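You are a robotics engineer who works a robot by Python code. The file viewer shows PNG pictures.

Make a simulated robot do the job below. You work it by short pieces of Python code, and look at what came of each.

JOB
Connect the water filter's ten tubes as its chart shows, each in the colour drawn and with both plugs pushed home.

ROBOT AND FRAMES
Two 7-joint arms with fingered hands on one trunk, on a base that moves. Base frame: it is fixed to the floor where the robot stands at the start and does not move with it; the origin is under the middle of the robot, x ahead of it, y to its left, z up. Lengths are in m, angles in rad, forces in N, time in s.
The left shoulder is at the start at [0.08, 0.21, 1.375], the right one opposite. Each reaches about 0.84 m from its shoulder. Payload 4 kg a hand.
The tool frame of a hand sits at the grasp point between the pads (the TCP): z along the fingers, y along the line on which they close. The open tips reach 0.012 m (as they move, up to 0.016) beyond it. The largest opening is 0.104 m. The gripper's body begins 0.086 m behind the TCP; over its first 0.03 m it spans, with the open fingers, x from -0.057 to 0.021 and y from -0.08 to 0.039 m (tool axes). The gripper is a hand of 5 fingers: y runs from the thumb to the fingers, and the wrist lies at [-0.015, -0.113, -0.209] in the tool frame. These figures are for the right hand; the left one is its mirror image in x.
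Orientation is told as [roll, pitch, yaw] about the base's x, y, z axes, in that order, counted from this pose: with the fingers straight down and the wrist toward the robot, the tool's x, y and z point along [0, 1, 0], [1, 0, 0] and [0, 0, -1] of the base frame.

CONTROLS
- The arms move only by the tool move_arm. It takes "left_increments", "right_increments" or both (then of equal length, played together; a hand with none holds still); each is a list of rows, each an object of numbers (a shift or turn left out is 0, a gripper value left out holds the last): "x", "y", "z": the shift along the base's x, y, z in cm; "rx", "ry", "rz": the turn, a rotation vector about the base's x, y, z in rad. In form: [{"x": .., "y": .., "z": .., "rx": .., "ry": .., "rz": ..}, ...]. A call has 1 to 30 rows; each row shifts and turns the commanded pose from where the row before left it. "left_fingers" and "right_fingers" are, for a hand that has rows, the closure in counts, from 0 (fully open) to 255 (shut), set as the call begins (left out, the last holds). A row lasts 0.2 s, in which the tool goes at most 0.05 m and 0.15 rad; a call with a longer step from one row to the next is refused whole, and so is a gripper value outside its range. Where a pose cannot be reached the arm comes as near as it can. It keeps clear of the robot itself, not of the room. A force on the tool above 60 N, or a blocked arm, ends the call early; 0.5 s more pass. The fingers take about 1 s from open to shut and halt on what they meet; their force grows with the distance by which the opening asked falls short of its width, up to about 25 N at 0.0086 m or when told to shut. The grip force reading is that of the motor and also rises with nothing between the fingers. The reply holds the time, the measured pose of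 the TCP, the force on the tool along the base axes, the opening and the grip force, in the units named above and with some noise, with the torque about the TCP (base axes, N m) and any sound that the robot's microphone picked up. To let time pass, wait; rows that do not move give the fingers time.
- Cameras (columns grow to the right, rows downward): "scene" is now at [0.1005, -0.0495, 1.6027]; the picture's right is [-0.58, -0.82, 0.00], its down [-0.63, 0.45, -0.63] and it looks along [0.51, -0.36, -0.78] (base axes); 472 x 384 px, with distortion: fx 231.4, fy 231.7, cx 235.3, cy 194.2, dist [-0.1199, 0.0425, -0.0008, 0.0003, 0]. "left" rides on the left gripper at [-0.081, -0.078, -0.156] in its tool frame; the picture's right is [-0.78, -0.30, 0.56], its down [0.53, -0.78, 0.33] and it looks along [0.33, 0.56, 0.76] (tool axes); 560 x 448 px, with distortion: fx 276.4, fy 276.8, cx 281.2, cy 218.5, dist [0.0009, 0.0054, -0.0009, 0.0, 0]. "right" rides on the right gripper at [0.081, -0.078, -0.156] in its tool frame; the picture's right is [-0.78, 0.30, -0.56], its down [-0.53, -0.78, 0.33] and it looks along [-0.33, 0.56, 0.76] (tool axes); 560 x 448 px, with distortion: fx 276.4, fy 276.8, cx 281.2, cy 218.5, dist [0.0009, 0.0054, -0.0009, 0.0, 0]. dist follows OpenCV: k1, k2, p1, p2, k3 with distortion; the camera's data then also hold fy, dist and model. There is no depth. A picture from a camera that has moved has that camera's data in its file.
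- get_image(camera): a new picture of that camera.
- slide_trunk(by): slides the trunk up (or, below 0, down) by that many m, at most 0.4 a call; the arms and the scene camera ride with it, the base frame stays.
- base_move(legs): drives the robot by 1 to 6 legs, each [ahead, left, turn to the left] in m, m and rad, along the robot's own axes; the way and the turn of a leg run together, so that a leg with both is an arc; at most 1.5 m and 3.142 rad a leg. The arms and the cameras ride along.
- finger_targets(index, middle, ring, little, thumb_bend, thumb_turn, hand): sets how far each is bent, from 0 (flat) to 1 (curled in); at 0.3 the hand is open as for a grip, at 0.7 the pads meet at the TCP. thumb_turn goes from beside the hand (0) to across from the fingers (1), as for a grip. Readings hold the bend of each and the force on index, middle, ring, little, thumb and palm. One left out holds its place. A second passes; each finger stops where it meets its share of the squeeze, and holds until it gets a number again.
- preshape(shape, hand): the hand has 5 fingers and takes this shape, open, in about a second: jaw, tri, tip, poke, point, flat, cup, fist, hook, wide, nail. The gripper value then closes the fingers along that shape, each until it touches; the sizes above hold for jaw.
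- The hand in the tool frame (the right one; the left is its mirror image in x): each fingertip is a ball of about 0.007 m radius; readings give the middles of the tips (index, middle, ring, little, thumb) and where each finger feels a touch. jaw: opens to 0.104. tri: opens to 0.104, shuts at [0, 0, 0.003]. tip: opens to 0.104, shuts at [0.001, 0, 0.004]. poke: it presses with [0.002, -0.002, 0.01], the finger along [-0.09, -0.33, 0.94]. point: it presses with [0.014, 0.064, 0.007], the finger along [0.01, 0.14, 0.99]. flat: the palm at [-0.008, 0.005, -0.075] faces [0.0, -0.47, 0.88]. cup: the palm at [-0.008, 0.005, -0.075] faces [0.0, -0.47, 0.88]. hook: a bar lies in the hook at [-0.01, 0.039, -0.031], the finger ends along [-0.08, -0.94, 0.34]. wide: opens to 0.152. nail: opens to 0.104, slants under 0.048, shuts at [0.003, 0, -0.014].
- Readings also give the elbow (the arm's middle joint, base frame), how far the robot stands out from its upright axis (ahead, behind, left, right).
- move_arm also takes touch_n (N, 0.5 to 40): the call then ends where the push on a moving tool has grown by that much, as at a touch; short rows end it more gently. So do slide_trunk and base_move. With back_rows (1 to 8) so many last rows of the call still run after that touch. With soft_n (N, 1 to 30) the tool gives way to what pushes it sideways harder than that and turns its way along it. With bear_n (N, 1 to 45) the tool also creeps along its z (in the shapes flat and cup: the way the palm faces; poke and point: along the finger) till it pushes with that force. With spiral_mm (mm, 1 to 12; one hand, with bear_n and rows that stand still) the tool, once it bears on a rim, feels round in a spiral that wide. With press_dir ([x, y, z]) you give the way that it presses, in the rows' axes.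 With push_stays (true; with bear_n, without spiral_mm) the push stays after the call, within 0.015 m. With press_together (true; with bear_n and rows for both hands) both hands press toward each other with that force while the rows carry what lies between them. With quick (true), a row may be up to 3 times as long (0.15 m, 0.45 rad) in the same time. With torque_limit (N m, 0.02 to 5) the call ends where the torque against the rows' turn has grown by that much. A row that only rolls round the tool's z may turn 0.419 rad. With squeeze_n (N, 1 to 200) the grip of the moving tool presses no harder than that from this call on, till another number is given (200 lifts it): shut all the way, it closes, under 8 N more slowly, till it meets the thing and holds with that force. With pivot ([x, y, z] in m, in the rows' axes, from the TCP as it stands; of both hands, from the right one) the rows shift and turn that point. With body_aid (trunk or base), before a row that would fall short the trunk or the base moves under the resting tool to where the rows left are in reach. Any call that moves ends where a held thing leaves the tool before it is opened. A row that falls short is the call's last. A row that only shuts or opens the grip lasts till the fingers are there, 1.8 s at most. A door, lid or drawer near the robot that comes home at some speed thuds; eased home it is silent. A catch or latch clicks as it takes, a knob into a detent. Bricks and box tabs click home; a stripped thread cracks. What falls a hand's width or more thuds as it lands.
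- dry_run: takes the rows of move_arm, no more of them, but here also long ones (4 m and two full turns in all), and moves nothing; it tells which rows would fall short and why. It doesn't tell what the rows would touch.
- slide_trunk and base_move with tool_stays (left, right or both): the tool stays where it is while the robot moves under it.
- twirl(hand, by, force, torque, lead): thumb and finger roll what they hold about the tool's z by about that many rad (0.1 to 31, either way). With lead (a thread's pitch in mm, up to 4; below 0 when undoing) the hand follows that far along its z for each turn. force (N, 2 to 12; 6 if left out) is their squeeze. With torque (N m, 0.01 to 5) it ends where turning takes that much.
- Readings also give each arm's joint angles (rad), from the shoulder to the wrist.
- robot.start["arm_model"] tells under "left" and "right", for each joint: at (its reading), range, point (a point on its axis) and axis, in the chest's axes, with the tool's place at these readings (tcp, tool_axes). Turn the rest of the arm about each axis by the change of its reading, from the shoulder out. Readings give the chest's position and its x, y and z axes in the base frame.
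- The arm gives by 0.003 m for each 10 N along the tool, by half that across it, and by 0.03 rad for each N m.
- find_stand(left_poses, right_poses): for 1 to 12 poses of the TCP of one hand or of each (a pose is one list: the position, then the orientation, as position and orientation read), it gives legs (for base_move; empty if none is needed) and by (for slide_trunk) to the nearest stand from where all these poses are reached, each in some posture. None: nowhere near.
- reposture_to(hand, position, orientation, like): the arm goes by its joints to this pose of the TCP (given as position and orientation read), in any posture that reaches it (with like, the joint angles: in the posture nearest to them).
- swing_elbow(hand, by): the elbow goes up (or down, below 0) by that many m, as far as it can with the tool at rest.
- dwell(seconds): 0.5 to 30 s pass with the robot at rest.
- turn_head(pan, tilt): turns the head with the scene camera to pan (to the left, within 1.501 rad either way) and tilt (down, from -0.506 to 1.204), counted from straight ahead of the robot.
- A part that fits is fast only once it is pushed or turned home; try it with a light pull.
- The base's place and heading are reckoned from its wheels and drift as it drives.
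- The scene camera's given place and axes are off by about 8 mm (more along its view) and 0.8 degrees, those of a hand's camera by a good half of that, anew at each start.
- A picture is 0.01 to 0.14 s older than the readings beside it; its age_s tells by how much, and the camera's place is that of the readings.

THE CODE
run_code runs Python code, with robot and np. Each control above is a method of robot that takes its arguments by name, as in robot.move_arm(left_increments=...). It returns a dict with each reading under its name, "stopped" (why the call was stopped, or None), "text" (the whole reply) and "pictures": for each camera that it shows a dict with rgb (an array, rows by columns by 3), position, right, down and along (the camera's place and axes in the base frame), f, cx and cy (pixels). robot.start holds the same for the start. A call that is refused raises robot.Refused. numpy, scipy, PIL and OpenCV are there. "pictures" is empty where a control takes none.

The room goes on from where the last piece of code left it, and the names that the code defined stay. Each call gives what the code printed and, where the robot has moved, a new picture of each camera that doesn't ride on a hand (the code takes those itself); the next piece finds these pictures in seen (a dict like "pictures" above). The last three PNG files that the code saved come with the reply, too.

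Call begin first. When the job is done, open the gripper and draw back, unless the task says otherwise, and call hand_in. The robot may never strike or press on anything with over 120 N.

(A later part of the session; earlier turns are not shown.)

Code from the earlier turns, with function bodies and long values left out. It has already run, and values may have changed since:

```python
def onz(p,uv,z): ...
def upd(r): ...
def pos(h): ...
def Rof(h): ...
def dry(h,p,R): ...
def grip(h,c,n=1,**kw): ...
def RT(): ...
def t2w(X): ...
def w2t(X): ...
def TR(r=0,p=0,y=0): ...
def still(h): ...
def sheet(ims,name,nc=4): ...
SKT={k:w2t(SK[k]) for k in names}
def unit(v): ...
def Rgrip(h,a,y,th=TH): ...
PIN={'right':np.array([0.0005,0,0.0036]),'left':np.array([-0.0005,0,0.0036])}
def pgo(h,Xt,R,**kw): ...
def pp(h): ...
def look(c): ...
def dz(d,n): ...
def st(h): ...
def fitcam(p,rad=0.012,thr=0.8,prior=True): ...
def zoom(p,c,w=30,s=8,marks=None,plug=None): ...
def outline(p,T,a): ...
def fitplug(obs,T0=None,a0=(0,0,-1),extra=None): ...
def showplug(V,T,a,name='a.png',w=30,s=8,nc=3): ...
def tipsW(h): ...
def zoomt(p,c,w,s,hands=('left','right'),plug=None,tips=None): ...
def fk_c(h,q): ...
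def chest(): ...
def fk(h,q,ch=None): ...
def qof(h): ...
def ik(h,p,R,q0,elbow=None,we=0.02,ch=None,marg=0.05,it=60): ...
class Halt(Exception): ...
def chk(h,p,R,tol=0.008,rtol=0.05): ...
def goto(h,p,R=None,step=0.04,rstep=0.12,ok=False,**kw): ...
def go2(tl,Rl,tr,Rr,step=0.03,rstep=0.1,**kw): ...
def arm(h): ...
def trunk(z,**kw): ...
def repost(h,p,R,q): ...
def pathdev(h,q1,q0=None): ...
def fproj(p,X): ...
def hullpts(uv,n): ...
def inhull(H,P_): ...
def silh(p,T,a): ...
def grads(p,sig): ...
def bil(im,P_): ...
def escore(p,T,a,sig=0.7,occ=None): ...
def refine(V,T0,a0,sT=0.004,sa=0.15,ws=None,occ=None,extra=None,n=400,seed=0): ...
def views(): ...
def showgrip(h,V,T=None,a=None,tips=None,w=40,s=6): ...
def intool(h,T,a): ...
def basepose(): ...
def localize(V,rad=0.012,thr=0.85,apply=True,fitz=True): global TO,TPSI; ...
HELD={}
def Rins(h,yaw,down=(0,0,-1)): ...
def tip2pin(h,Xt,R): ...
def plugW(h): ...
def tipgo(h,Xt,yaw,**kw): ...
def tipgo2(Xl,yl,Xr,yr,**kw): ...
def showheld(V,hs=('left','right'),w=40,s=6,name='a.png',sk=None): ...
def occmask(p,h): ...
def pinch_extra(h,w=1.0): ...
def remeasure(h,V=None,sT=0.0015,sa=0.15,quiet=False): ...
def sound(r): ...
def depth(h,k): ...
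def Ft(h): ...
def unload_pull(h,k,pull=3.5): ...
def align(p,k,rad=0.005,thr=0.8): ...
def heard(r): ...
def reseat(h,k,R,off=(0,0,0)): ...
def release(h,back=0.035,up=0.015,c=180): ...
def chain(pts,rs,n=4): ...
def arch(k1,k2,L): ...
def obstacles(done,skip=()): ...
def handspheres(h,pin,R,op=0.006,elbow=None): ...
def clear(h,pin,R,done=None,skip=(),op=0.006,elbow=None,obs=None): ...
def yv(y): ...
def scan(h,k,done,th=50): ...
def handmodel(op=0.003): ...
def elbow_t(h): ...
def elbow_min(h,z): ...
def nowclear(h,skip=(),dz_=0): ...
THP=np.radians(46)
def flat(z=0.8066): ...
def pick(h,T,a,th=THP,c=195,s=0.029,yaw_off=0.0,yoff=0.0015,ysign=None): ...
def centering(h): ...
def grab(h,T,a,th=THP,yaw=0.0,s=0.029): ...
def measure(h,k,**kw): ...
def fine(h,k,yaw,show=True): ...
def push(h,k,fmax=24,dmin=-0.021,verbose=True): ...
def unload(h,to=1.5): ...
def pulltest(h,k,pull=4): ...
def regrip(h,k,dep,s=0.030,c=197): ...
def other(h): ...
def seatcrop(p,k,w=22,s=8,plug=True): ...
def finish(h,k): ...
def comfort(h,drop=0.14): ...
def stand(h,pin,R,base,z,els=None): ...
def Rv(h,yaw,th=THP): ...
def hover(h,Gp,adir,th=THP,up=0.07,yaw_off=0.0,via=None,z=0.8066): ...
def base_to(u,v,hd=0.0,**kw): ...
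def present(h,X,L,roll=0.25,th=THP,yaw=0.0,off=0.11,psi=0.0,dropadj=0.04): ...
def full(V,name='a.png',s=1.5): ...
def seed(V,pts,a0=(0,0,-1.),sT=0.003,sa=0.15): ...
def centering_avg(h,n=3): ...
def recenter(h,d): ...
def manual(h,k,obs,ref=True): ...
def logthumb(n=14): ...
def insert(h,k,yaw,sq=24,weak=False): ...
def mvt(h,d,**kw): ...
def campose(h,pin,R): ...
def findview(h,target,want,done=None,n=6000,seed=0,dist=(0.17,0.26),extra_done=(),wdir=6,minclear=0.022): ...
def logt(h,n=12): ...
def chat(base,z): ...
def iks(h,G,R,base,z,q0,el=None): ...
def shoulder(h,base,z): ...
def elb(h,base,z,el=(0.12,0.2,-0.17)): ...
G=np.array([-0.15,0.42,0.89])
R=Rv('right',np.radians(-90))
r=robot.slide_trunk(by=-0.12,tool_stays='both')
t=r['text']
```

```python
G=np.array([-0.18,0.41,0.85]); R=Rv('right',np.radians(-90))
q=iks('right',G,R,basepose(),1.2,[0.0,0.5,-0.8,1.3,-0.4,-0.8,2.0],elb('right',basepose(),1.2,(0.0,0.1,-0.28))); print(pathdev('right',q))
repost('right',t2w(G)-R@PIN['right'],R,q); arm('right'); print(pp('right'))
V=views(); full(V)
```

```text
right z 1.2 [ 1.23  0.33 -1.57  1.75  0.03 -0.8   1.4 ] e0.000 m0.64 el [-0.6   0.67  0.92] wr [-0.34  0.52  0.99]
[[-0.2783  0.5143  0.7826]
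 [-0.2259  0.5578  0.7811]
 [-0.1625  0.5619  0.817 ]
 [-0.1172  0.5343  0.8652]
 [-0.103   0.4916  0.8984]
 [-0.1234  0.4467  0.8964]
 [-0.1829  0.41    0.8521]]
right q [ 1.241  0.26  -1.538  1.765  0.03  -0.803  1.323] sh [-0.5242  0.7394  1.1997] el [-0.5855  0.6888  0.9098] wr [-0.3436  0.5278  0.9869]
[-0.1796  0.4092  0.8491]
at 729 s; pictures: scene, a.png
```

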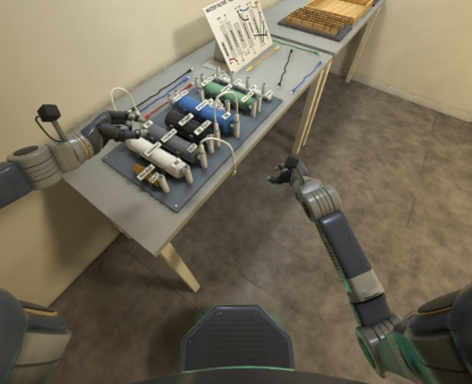

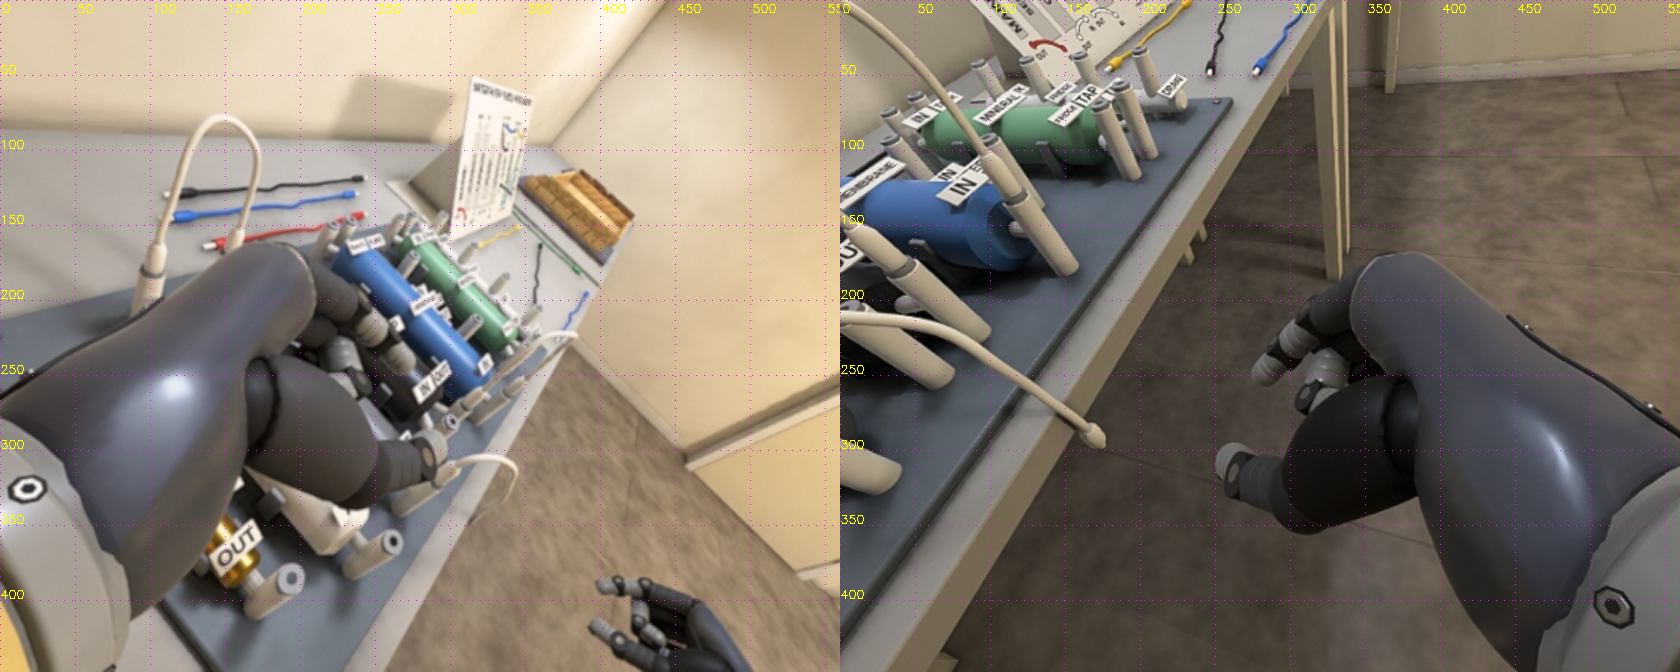

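```python
localize(V); print(basepose())
G=np.array([0.12,0.66,1.16]); R=TR(-0.8,0,-0.6)
q=iks('left',G,R,basepose(),1.2,[0.9,1.2,-1.3,1.7,0.7,-0.7,1.5],elb('left',basepose(),1.2,(0.15,0.2,-0.12))); print(pathdev('left',q))
```

```text
loc n 10 d [-0.0023 -0.0015 -0.0015  0.003 ] med 0.49 max 0.86 TOz -0.0015
(np.float64(-0.39693212066135736), np.float64(0.9277542689905024), np.float64(-0.9601033391776427))
left z 1.2 [ 0.97  1.04 -0.51  1.82  1.13 -1.63  0.93] e0.000 m0.38 el [0.07 1.   1.03] wr [0.12 0.86 1.3 ]
[[0.1055 0.6084 1.0431]
 [0.1461 0.5703 1.117 ]
 [0.1789 0.5628 1.1679]
 [0.196  0.5738 1.1899]
 [0.1909 0.5946 1.1889]
 [0.1636 0.6232 1.1764]
 [0.1217 0.6624 1.1614]]
at 729 s; pictures: none, as the robot has not moved
```

```python
G=np.array([0.10,0.64,1.17]); R=TR(-1.15,0,-0.6)
q=iks('left',G,R,basepose(),1.2,[0.9,1.2,-1.3,1.7,0.7,-0.7,1.5],elb('left',basepose(),1.2,(0.15,0.2,-0.12))); print(pathdev('left',q))
repost('left',t2w(G)-R@PIN['left'],R,q); arm('left')
trunk(1.07); print(pp('left'),pp('right')); still('right'); P1=look('right')
R=Rgrip('right',[0.3,0,-0.95],yv(np.radians(-100)),THP)
pgo('right',[-0.11,0.42,0.76],R,step=0.02,rstep=0.08); still('right'); arm('right'); P2=look('right')
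full([P1,P2])
```

```text
left z 1.2 [ 1.1   0.89 -0.65  1.88  1.29 -1.29  1.02] e0.000 m0.69 el [0.04 1.03 1.  ] wr [0.12 0.87 1.24]
[[0.1055 0.6084 1.0431]
 [0.134  0.575  1.1085]
 [0.1584 0.567  1.1523]
 [0.1704 0.5738 1.1726]
 [0.1641 0.5888 1.1765]
 [0.1395 0.611  1.1736]
 [0.102  0.6429 1.1703]]
Traceback (most recent call last):
  File "code126", line 3, in <module>
    repost('left',t2w(G)-R@PIN['left'],R,q); arm('left')
    ~~~~~~^^^^^^^^^^^^^^^^^^^^^^^^^^^^^^^^^
  File "code35", line 3, in repost
    r=upd(robot.reposture_to(hand=h,position=list(map(float,p)),orientation=list(map(float,R2ori(R))),like=list(map(float,q))))
          ~~~~~~~~~~~~~~~~~~^^^^^^^^^^^^^^^^^^^^^^^^^^^^^^^^^^^^^^^^^^^^^^^^^^^^^^^^^^^^^^^^^^^^^^^^^^^^^^^^^^^^^^^^^^^^^^^^^^
Refused: it found no way there; nothing moved
at 729 s; pictures: scene
```

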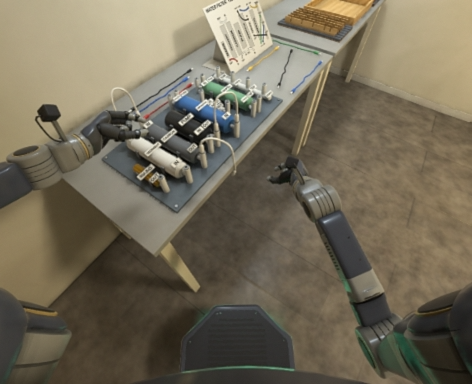

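```python
ok=False
for G,R,el in [([0.10,0.60,1.16],TR(-1.4,0,-0.5),(0.15,0.2,-0.05)),([0.10,0.60,1.16],TR(-1.25,0,-0.4),(0.15,0.2,-0.02)),([0.12,0.58,1.12],TR(-1.3,0,-0.4),(0.15,0.2,-0.1))]:
    G=np.array(G)
    q=iks('left',G,R,basepose(),1.2,[0.9,1.2,-1.3,1.7,0.7,-0.7,1.5],elb('left',basepose(),1.2,el))
    try:
        repost('left',t2w(G)-R@PIN['left'],R,q); ok=True; break
    except robot.Refused as e: print(e)
arm('left'); print(pp('left'))
```

```text
left z 1.2 [ 1.42  1.26 -1.43  1.9   1.4  -0.37  1.39] e0.000 m0.45 el [0.07 1.13 1.11] wr [0.1  0.84 1.18]
left q [ 1.436  1.649 -1.695  1.906  0.278  0.002  2.794] sh [-0.1779  0.9854  1.2004] el [0.0784 1.1406 1.2259] wr [0.1031 0.844  1.1827]
[0.101  0.5995 1.1588]
at 730 s; pictures: scene
```

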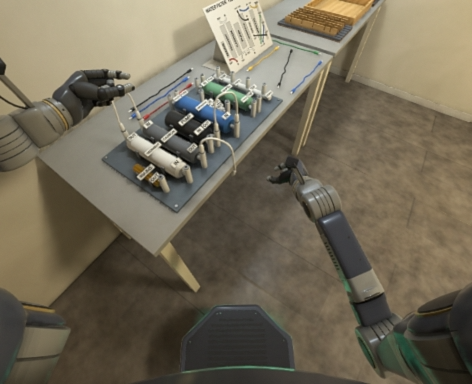

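```python
trunk(1.07); print(pp('left'),pp('right')); still('right'); P1=look('right')
R=Rgrip('right',[0.3,0,-0.95],yv(np.radians(-100)),THP)
pgo('right',[-0.11,0.42,0.76],R,step=0.02,rstep=0.08); still('right'); arm('right'); P2=look('right')
full([P1,P2])
```

```text
[0.0994 0.5992 1.0311] [-0.1779  0.4132  0.7234]
right q [ 0.764  0.201 -1.216  1.676 -0.361 -0.67   1.918] sh [-0.522   0.7429  1.0723] el [-0.5489  0.693   0.7771] wr [-0.2878  0.5619  0.8477]
at 734 s; pictures: scene, a.png
```

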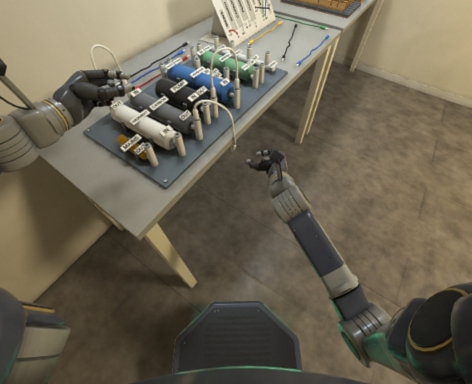

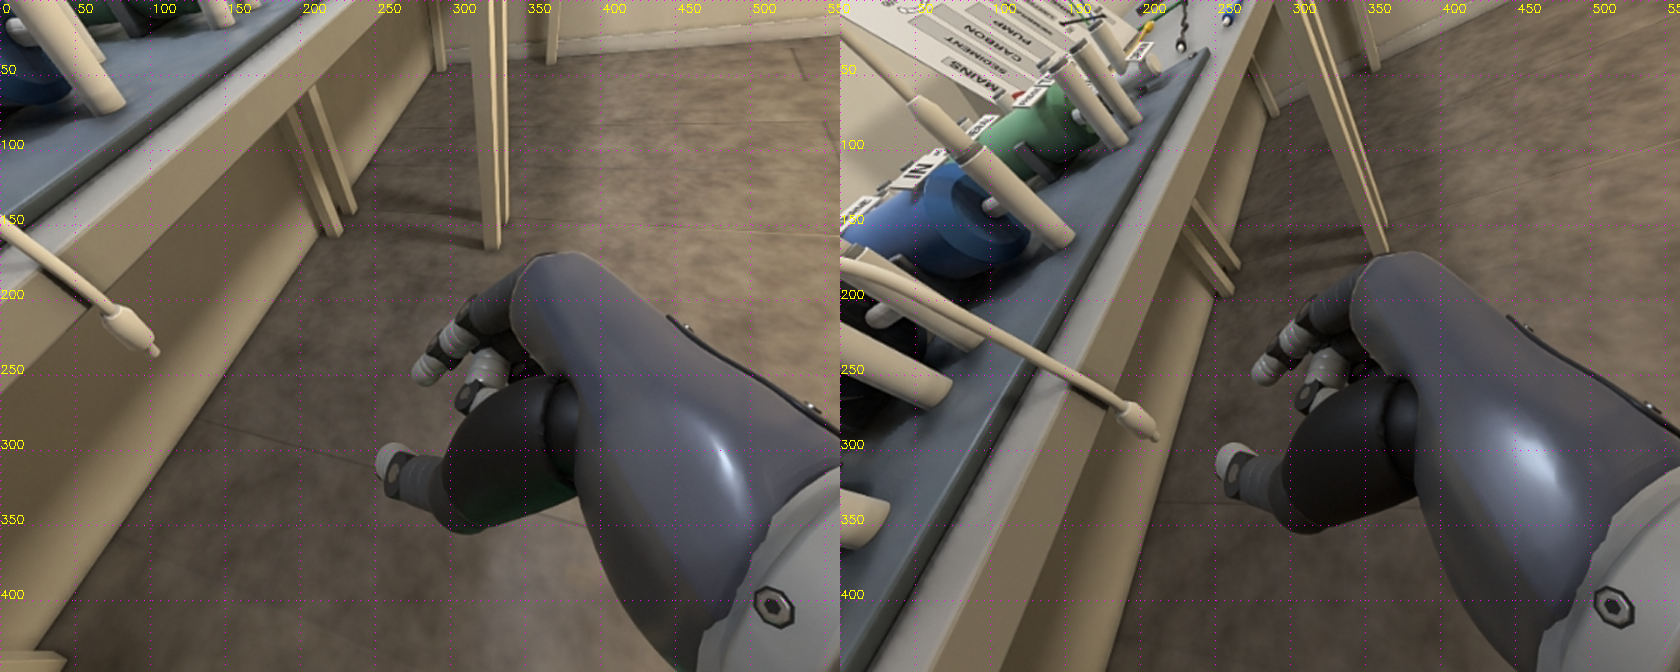

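```python
P0=V[1]
T,a=fitplug([(P1,0,(104,235)),(P1,0.044,(72,206)),(P2,0,(211,292)),(P2,0.044,(186,270)),(P0,0.044,(164,283))],T0=t2w([-0.03,0.41,0.74]),a0=np.array([0,0,-1.]))
T,a=refine([P0,P1,P2],T,a,sT=0.002,sa=0.08); showplug([P0,P1,P2],T,a)
print('grip pt',w2t(T-a*0.03))
# table edge
for p,uv in [(P1,(100,122)),(P1,(30,172)),(P2,(160,243)),(P2,(120,320)),(P0,(150,258))]: print(w2t(onz(p,uv,0.7985)))
```

```text
res [-1.18  0.06 -0.35 -0.59  1.26 -0.55  1.86  1.11 -1.3  -1.02  0.  ]
refine [-0.0176  0.4095  0.7225] [ 0.2729 -0.058  -0.9603] [np.float64(0.49), np.float64(0.44), np.float64(0.4)]
grip pt [-0.0258  0.4112  0.7514]
[-0.0417  0.3592  0.8   ]
[-0.0314  0.4131  0.8   ]
[-0.0301  0.406   0.8   ]
[-0.0271  0.4622  0.8   ]
[-0.027  0.401  0.8  ]
at 734 s; pictures: a.png
```

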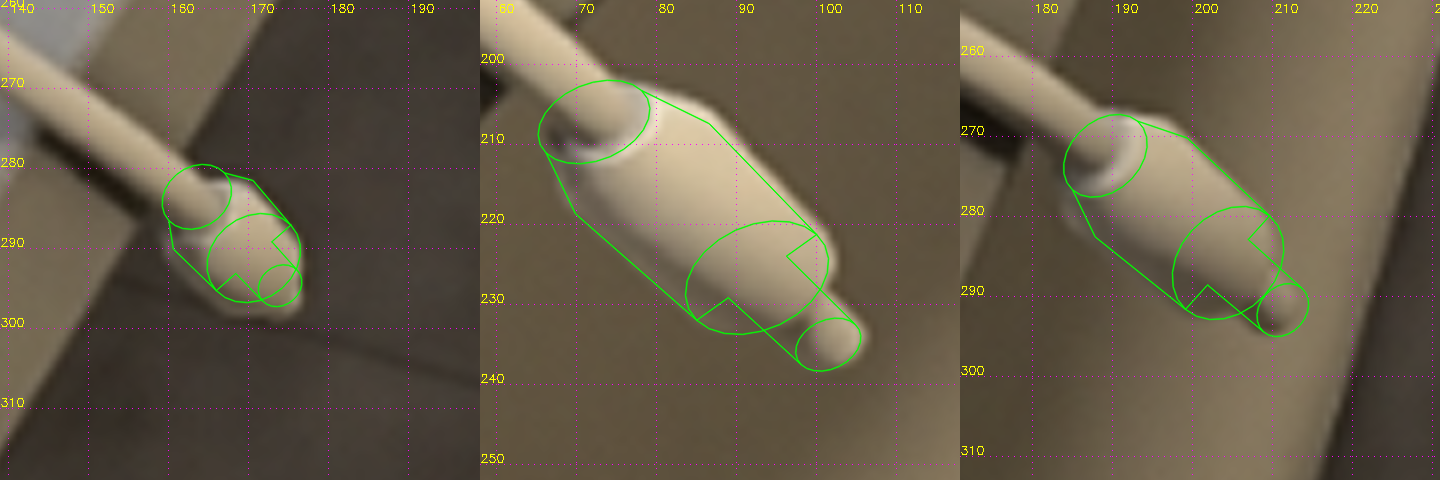

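```python
h='right'; R=Rgrip(h,a@RT(),yv(np.radians(-100)),THP); b=unit((R[:,2]@RT())*[1,1,0]); yo=(R[:,1]@RT())*0.002
G=w2t(T-a*0.029)+yo
pgo(h,G-b*0.035,R,step=0.02); still(h); P3=look(h)
T,a=refine([P1,P2,P3],T,a,sT=0.002,sa=0.06); G=w2t(T-a*0.029)+yo
pgo(h,G,R,step=0.006,touch_n=3); upd(robot.dwell(seconds=0.6)); st(h); arm(h)
P4=look(h); T,a=refine([P1,P3,P4],T,a,sT=0.0015,sa=0.05); print('adj',w2t(T-a*0.029)+yo-pp(h))
sheet(showgrip(h,[P3,P4,look('scene')],T,a,w=45),'a.png',3)
```

```text
refine [-0.0173  0.4097  0.7221] [ 0.2843 -0.037  -0.958 ] [np.float64(0.44), np.float64(0.39), np.float64(0.44)]
right pp [-0.0252  0.4099  0.7515] F [-1.1, 1.2, -0.5] gap 0.028 gf 0.0 ff [0.0, 0.0, 0.0, 0.0, 0.1, 0.0] tips [0.0005, 0.0224, 0.0039] [-0.0006, -0.0236, 0.003] [('right_touch', [[0.001, 0.0093, 0.0037], None, None, None, [0.0039, -0.0044, 0.003]])]
right q [ 0.276  0.508 -1.08   1.365 -0.538 -0.801  2.361] sh [-0.5214  0.7422  1.0727] el [-0.493   0.6063  0.806 ] wr [-0.1978  0.5584  0.8373]
refine [-0.0195  0.4105  0.7228] [ 0.2732 -0.0275 -0.9616] [np.float64(0.43), np.float64(0.42), np.float64(0.31)]
adj [-0.0026 -0.0006 -0.0008]
at 737 s; pictures: scene, a.png
```

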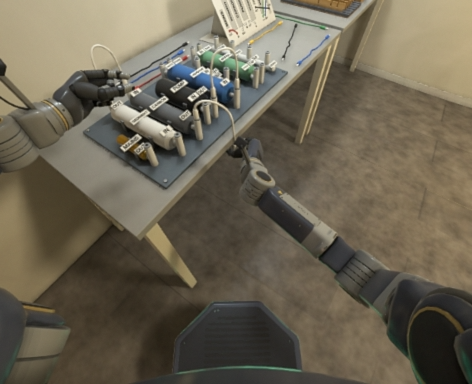

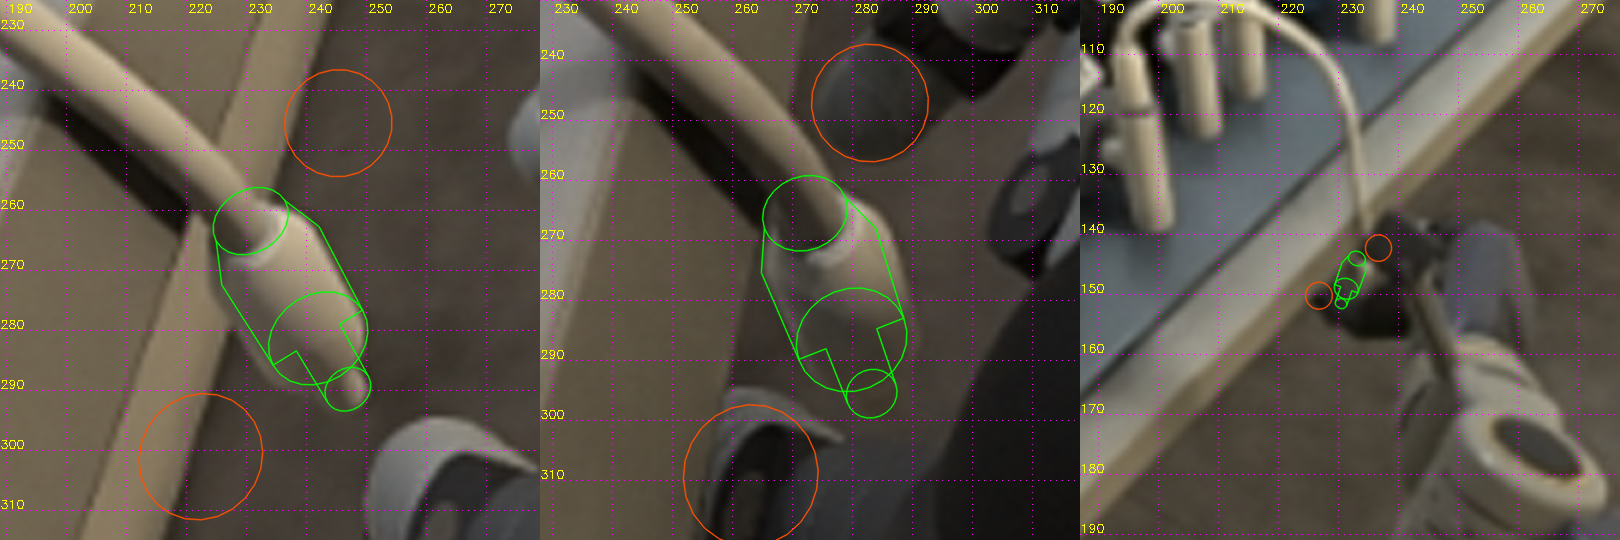

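```python
G=w2t(T-a*0.029)+yo+[-0.0007,0,0]
pgo(h,G,R,step=0.004); grip(h,255,1,squeeze_n=4); st(h); HELD[h]=((T-pos(h))@Rof(h),a@Rof(h)); print('centering',centering_avg(h))
P5=look(h); sheet(showgrip(h,[P5,look('scene')],T,a,w=45),'a.png',2)
```

```text
right pp [-0.029   0.4078  0.7497] F [0.0, 0.7, -0.4] gap 0.007 gf 3.4 ff [4.4, 0.0, 0.0, 0.0, 4.4, 0.0] tips [0.0009, 0.0093, 0.0035] [0.0008, -0.0136, 0.0031] [('right_touch', [[0.0019, 0.0045, 0.0041], None, None, None, [0.0001, -0.0078, 0.0029]])]
centering [0.0003 0.     0.0003]
at 740 s; pictures: scene, a.png
```

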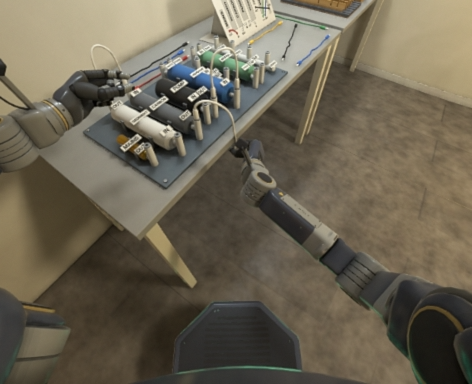

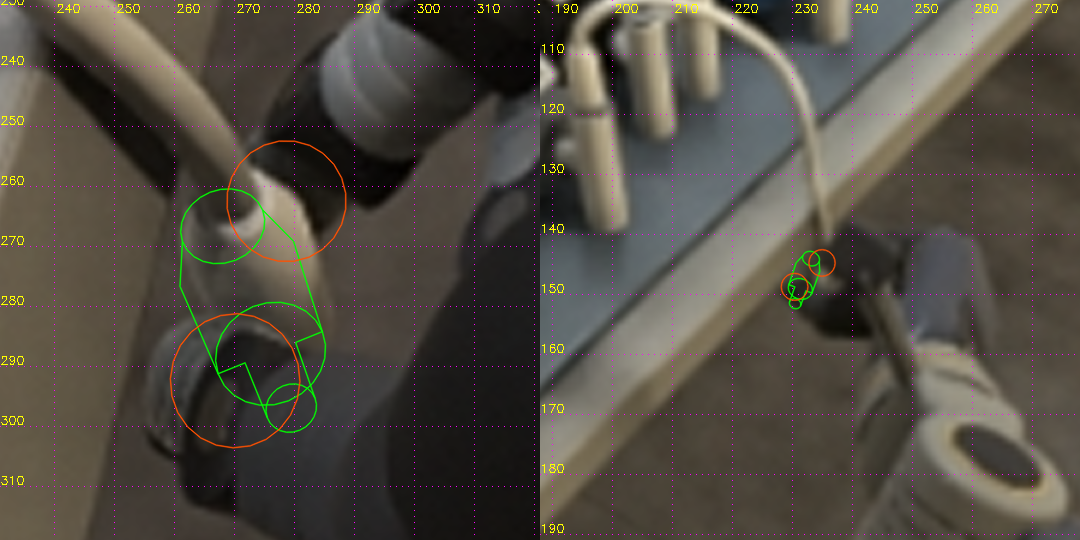

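```python
grip(h,255,1,squeeze_n=10); st(h)
pgo(h,pp(h)+[-0.022,0,0],Rof(h),step=0.01)
trunk(1.24); st(h); print(pp('left'))
tipgo(h,[0.0,0.405,0.905],np.radians(-100),step=0.015,rstep=0.06); st(h); arm(h); print(centering(h))
r=findview('left',SKT['pumpIN']+[0,0,0.015],[0.75,0.55,0.3],dist=(0.18,0.3),minclear=0.02)
V=views(); full(V)
```

```text
right pp [-0.029   0.4078  0.7497] F [-0.3, -0.5, -0.4] gap 0.002 gf 9.9 ff [10.6, 0.1, 0.0, 0.0, 10.7, 0.0] tips [0.0021, 0.0091, 0.0052] [-0.0003, -0.012, 0.0028] [('right_touch', [[0.0006, 0.0048, 0.0057], None, None, None, [-0.0001, -0.007, 0.0029]])]
right pp [-0.0505  0.4079  0.9194] F [0.2, -0.4, 0.0] gap 0.0033 gf 4.9 ff [5.9, 0.1, 0.1, 0.0, 5.7, 0.1] tips [0.0011, 0.01, 0.005] [0.0013, -0.013, 0.0026] [('right_touch', [[0.001, 0.005, 0.0041], None, None, None, [0.0015, -0.008, 0.003]])]
[0.1009 0.6002 1.1999]
right pp [-0.0016  0.4011  0.9339] F [0.0, 0.3, -0.2] gap 0.0024 gf 7.4 ff [7.9, 0.0, 0.1, 0.1, 7.9, 0.1] tips [0.0011, 0.01, 0.005] [0.0013, -0.013, 0.0026] [('right_touch', [[0.001, 0.0051, 0.0055], None, None, None, [0.0013, -0.0068, 0.0034]])]
right q [ 0.105  0.747 -1.038  1.278 -0.227 -1.098  2.103] sh [-0.5205  0.7422  1.2408] el [-0.4405  0.5622  1.0137] wr [-0.1444  0.5497  1.0646]
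[-0.0001  0.      0.0012]
view [0.1318 0.4174 0.9497] [-1.1345 -0.336  -0.861 ] [333.0374 354.6387] (0.053, 'curl', 'filter') dir [0.2835 0.6871 0.669 ]
at 747 s; pictures: scene, a.png
```

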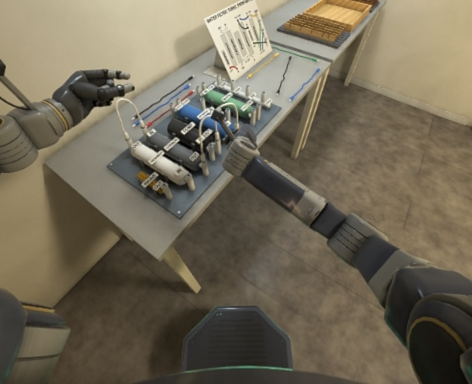

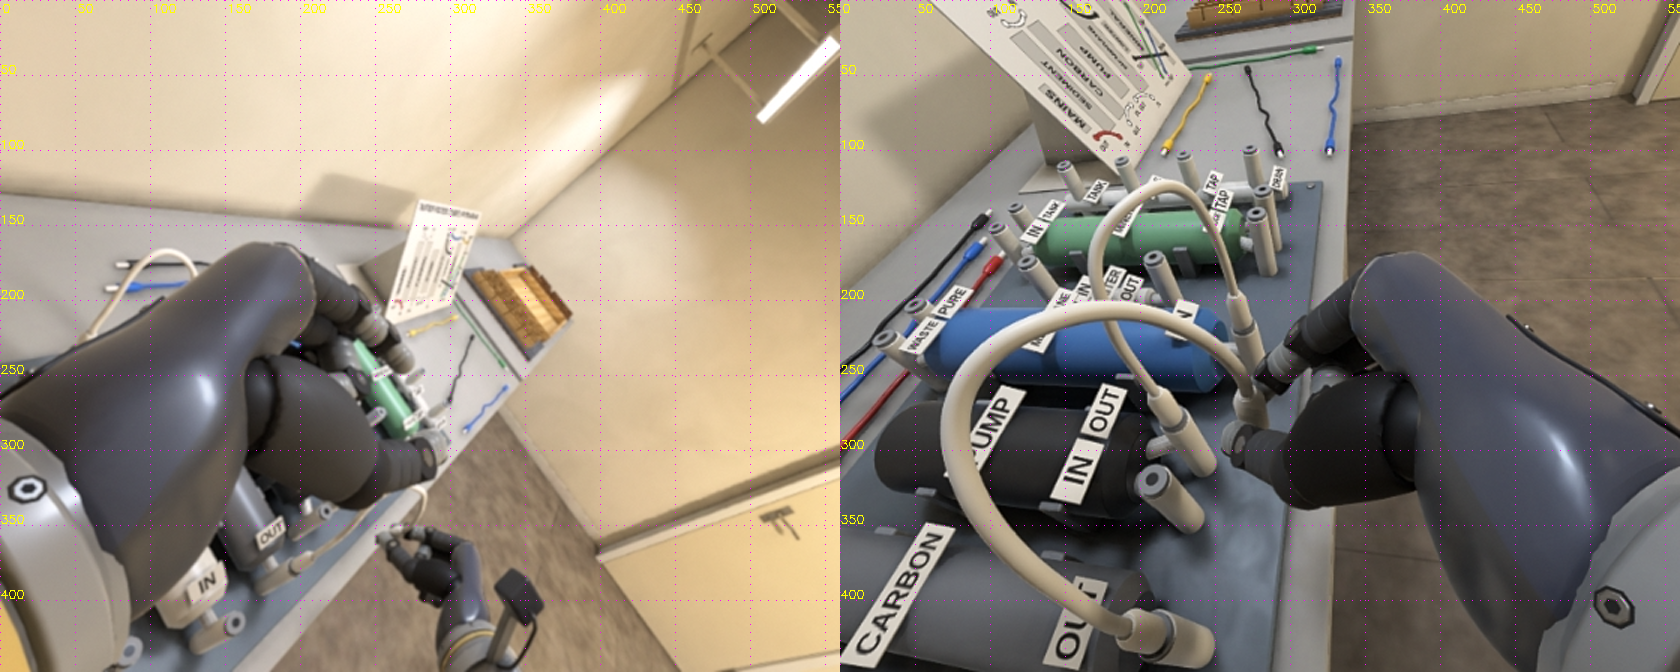

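```python
for sd,want in [(0,[0.75,0.55,0.3]),(1,[0.5,0.8,0.25]),(2,[0.85,0.3,0.35])]:
    r=findview('left',SKT['pumpIN']+[0,0,0.015],want,dist=(0.2,0.32),minclear=0.03,extra_done=[('white','carbOUT','pumpIN')],seed=sd,n=15000)
    globals()['r%d'%sd]=r
arm('left')
```

```text
none
view [0.1924 0.498  0.9492] [-1.3936 -0.3716 -0.6588] [376.3024 357.7696] (0.034, 'curl', 'filter') dir [0.3861 0.8323 0.3976]
view [0.1626 0.4688 0.9803] [-0.6766  0.2634 -0.0144] [350.1731 376.0143] (0.077, 'thumb', 'arch carbOUT') dir [0.2278 0.2886 0.9299]
left q [ 1.44   1.641 -1.691  1.909  0.037  0.     3.028] sh [-0.177   0.984   1.2398] el [0.0788 1.1403 1.2626] wr [0.1035 0.8434 1.2213]
at 747 s; pictures: none, as the robot has not moved
```

```python
pin,Ro=r1
print(dry('left',t2w(pin+[0,0.03,0.08])-Ro@PIN['left'],Ro).split('\n')[0])
pgo('left',pin+[0,0.03,0.08],Ro,step=0.025,rstep=0.06); arm('left')
pgo('left',pin,Ro,step=0.02); arm('left'); still('right'); st('right')
V=views(); full(V)
```

```text
every row is in reach
left q [ 1.004  0.997 -1.477  0.946 -0.066  0.71   2.22 ] sh [-0.1772  0.9837  1.2402] el [0.0721 1.0151 1.0752] wr [0.2304 0.7683 1.0085]
left q [ 0.705  0.92  -1.344  0.494  0.002  0.932  2.056] sh [-0.1771  0.9833  1.2408] el [0.0558 0.9433 1.0549] wr [0.2339 0.7364 0.9287]
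right pp [-0.0017  0.4009  0.934 ] F [0.1, -0.5, 0.4] gap 0.0013 gf 4.7 ff [6.2, 0.0, 0.1, 0.0, 6.0, 0.0] tips [0.001, 0.0097, 0.0053] [0.0009, -0.014, 0.0035] [('right_touch', [[0.0011, 0.0043, 0.0044], None, None, None, [0.0014, -0.0081, 0.0031]])]
at 751 s; pictures: scene, a.png
```

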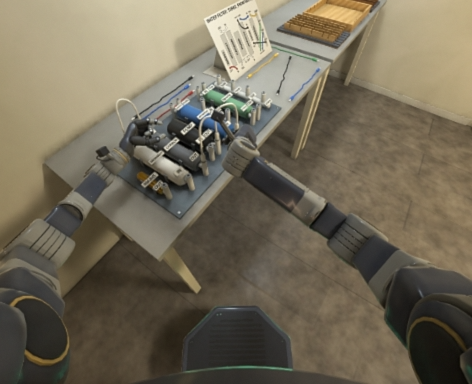

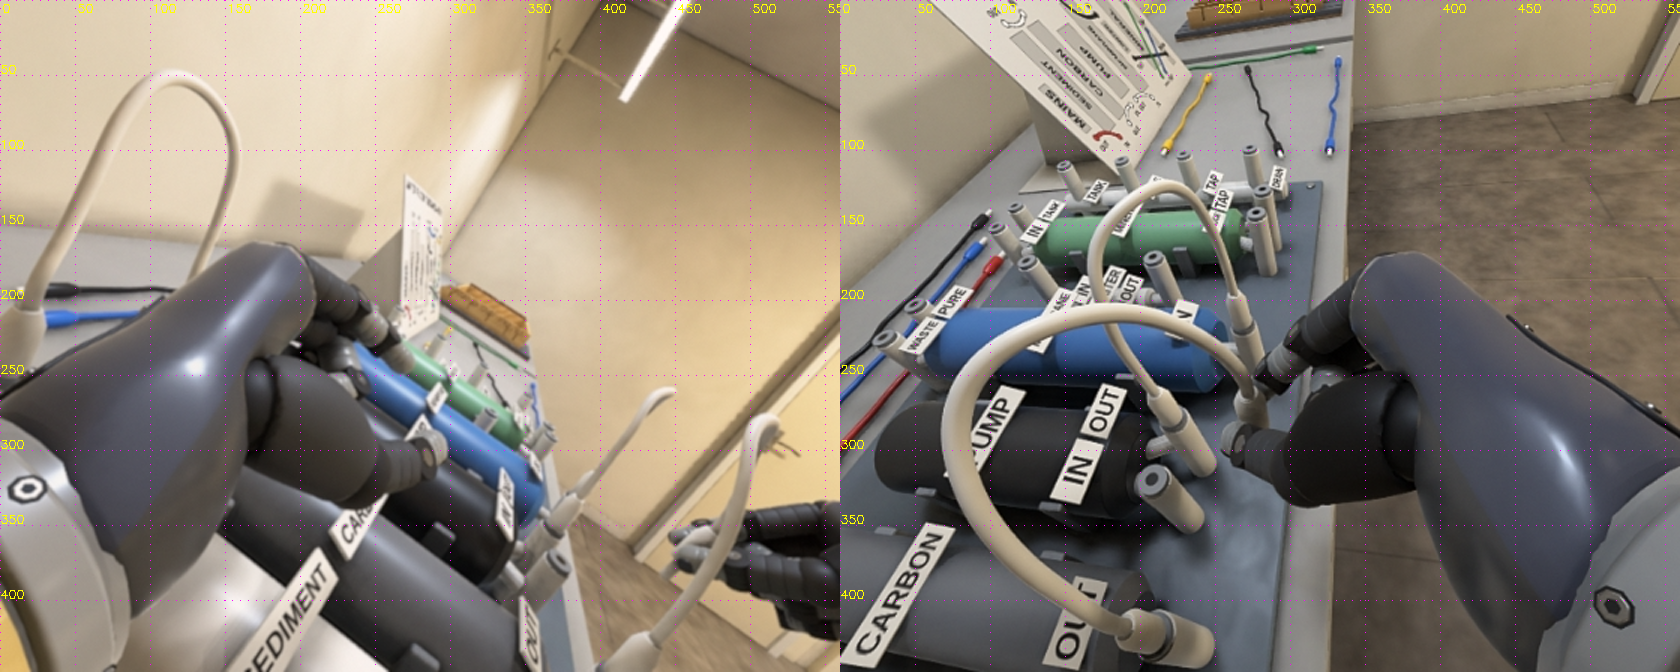

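```python
V=measure('right','pumpIN',sT=0.003,sa=0.25,n=600)
```

```text
align left ['pumpIN'] [ 1.3 -0.2 -0.7]
 align right ['pumpIN', 'limOUT'] [-1.  -2.5 -0.5]
refine [0.0007 0.4013 0.9074] [ 0.0718  0.0346 -0.9968] [np.float64(0.43), np.float64(0.47)]
right tip [-0.0173 -0.0017  0.0235] axis [-0.677  -0.0832  0.7312] theta 42.8 s_grip 0.0263 off [ 0.0004 -0.0027  0.0001]
offset [-62.2 -14.4  24.7]
at 752 s; pictures: scene, a.png
```

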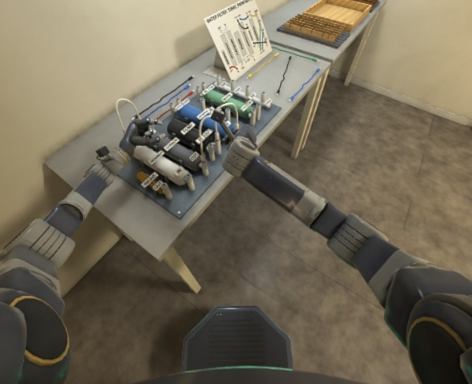

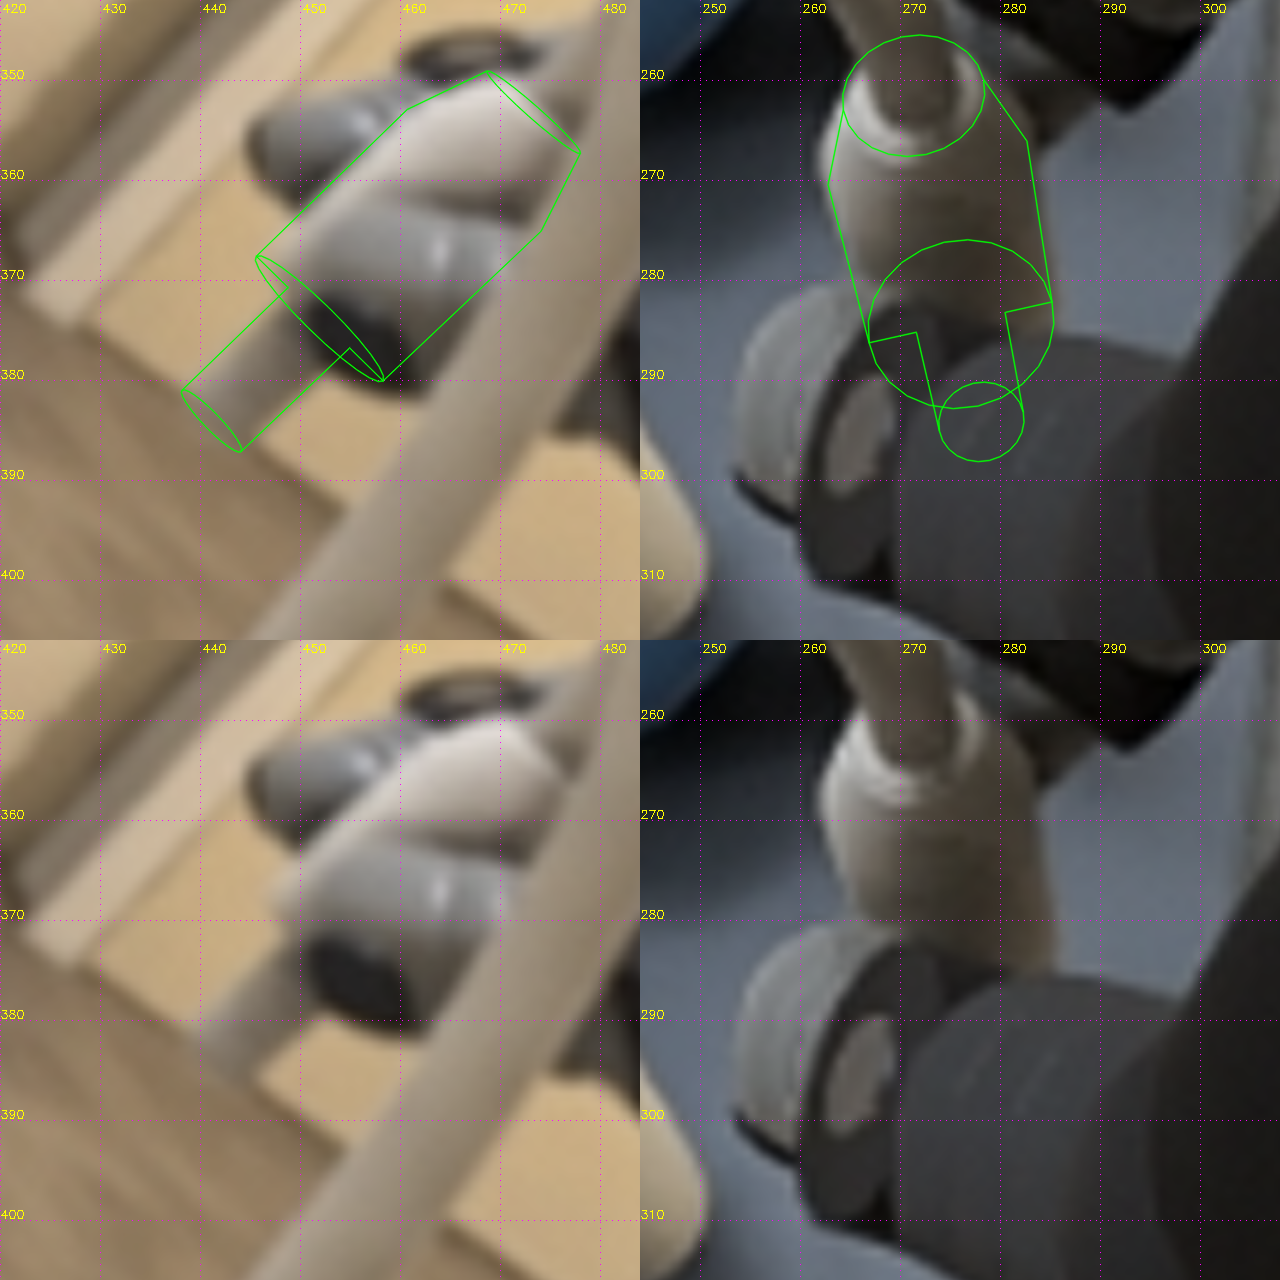

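```python
yw=np.radians(-100)
tipgo('right',SKT['pumpIN']+[-0.025,0,0.02],yw,step=0.012,rstep=0.05); tipgo('right',SKT['pumpIN']+[0,0,0.015],yw,step=0.008,rstep=0.05); arm('right'); st('right')
V=measure('right','pumpIN',sT=0.0015,sa=0.12)
```

```text
right q [-0.157  0.911 -1.007  0.962 -0.201 -1.1    2.182] sh [-0.5202  0.742   1.2416] el [-0.3723  0.5648  1.0489] wr [-0.072   0.568   1.0617]
right pp [0.0618 0.4165 0.924 ] F [-0.1, -0.6, 0.0] gap 0.0028 gf 5.0 ff [6.2, 0.0, 0.1, 0.0, 5.3, 0.0] tips [0.001, 0.0097, 0.0053] [0.0008, -0.0133, 0.0031] [('right_touch', [[0.0008, 0.0053, 0.0041], None, None, None, [-0.0004, -0.0071, 0.0025]])]
STOPPED stopped in row 1 (right hand): the held thing left the tool; the commanded pose is now the measured one
 align left ['pumpIN'] [ 1.9 -0.6 -0.6]
 align right ['limOUT'] [ 0.6  0.3 -0.1]
refine [0.0638 0.4163 0.8973] [ 0.0017 -0.041  -0.9992] [np.float64(0.29), np.float64(0.41)]
right tip [-0.0167 -0.0024  0.0241] axis [-0.6733 -0.0388  0.7383] theta 42.4 s_grip 0.0267 off [-0.0004 -0.0025 -0.0005]
offset [ 0.9  0.6 14.6]
at 755 s; pictures: scene, a.png
```

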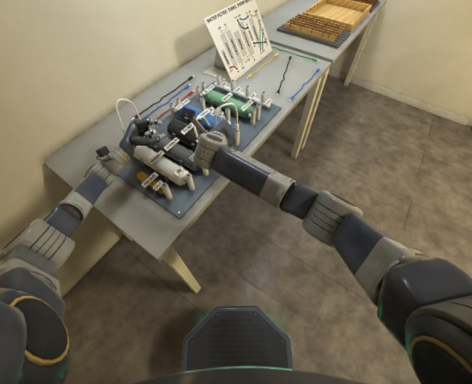

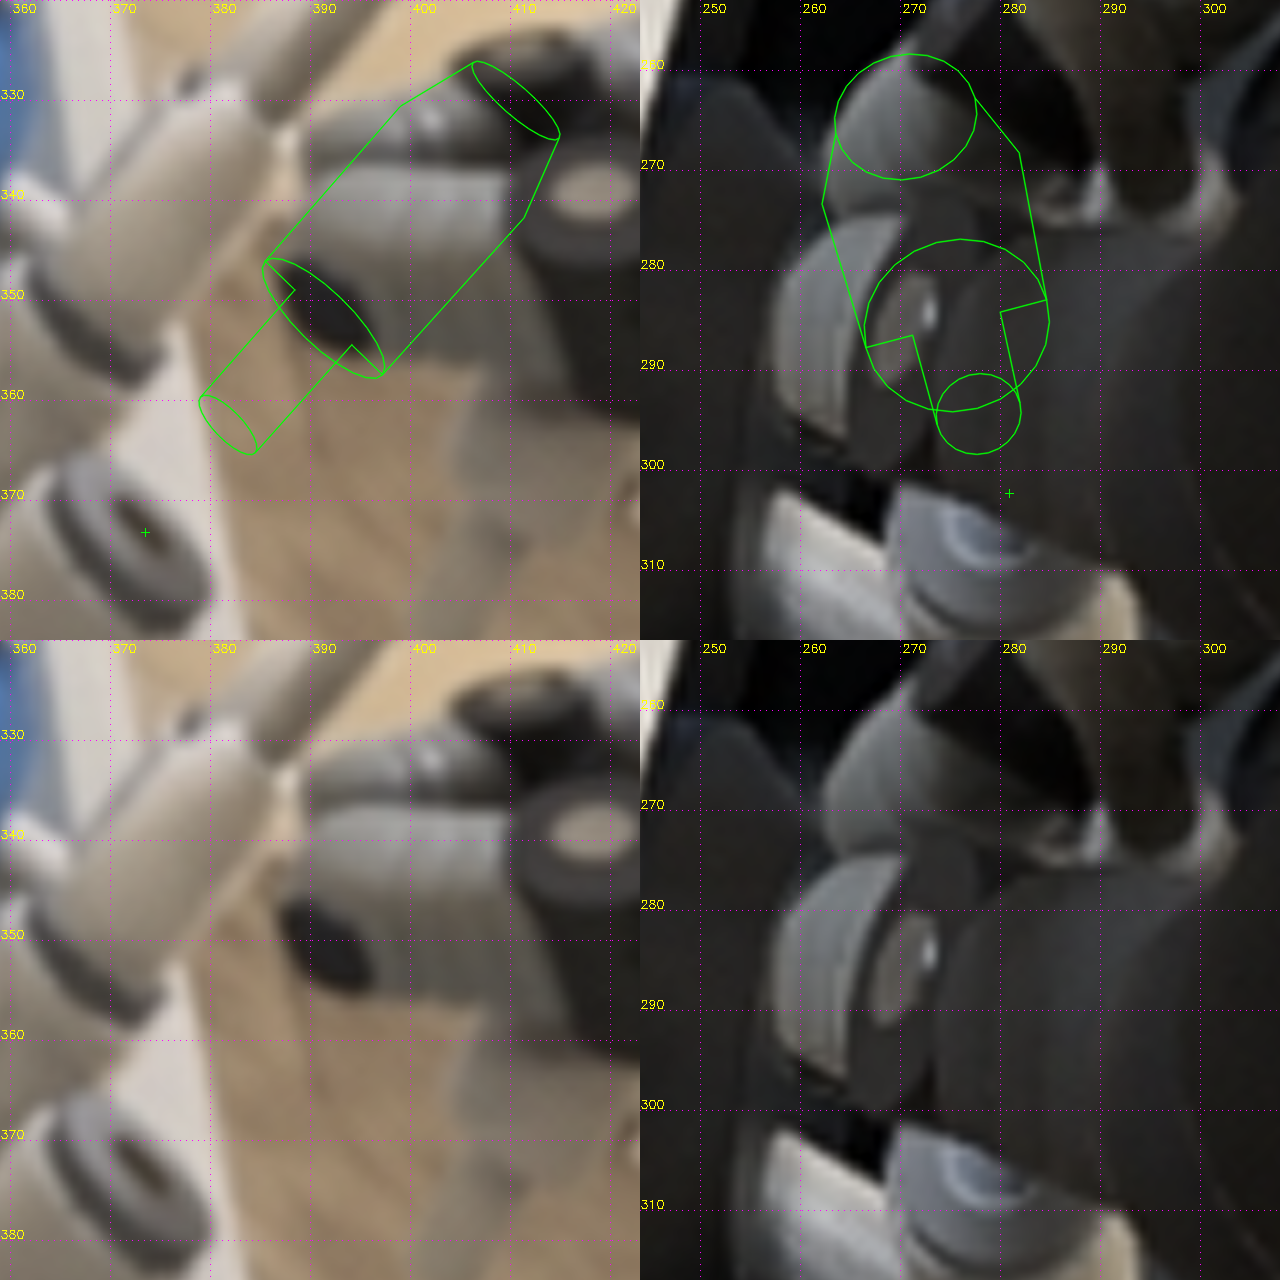

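```python
h='right'
pgo(h,pp(h)+[-0.06,0.0,0.008],Rof(h),step=0.008); st(h)
V=views(); full(V)
```

```text
right pp [0.0011 0.4153 0.9317] F [0.1, -0.8, 0.1] gap 0.0 gf 10.3 ff [0.0, 0.1, 0.0, 0.1, 0.0, 0.0] tips [0.0018, 0.0042, 0.0041] [-0.0005, -0.0046, 0.0023] [('right_touch', [[0.0008, 0.0053, 0.0041], None, None, None, [-0.0004, -0.0071, 0.0025]])]
at 760 s; pictures: scene, a.png
```

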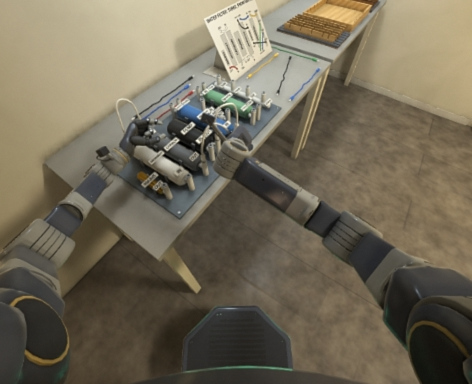

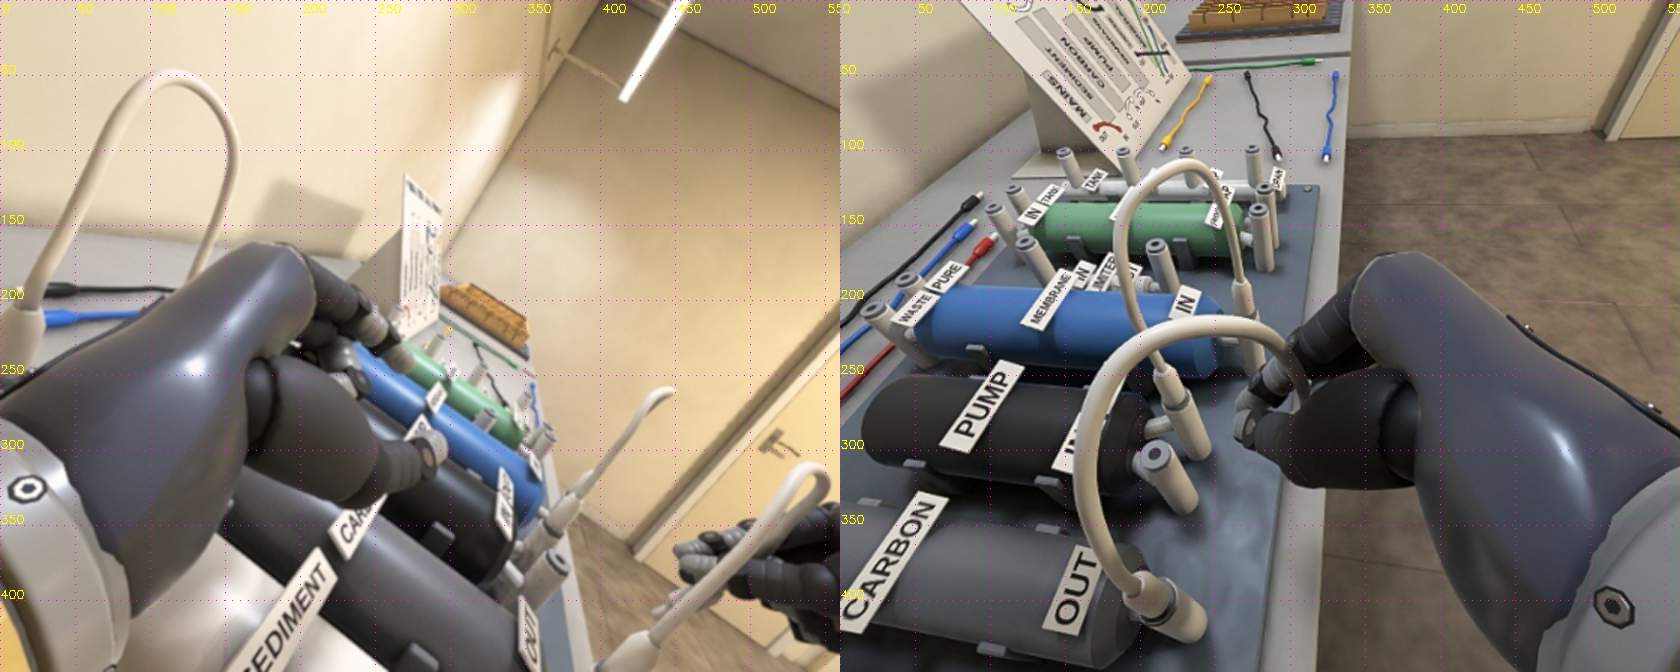

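```python
pgo(h,[-0.025,0.405,0.92],Rof(h),step=0.008)
grip(h,175,1,squeeze_n=4)
pgo(h,[-0.07,0.39,0.89],Rof(h),step=0.008)
pgo(h,[-0.15,0.40,0.88],Rof(h),step=0.015); upd(robot.dwell(seconds=1.0))
pgo('left',pp('left')+[-0.03,0.05,0.17],Rof('left'),step=0.03); arm('left')
V=views(); full(V)
```

```text
left q [ 1.175  1.136 -1.539  1.309 -0.072  0.496  2.388] sh [-0.1769  0.984   1.2408] el [0.084  1.062  1.1134] wr [0.2031 0.7864 1.0973]
at 770 s; pictures: scene, a.png
```

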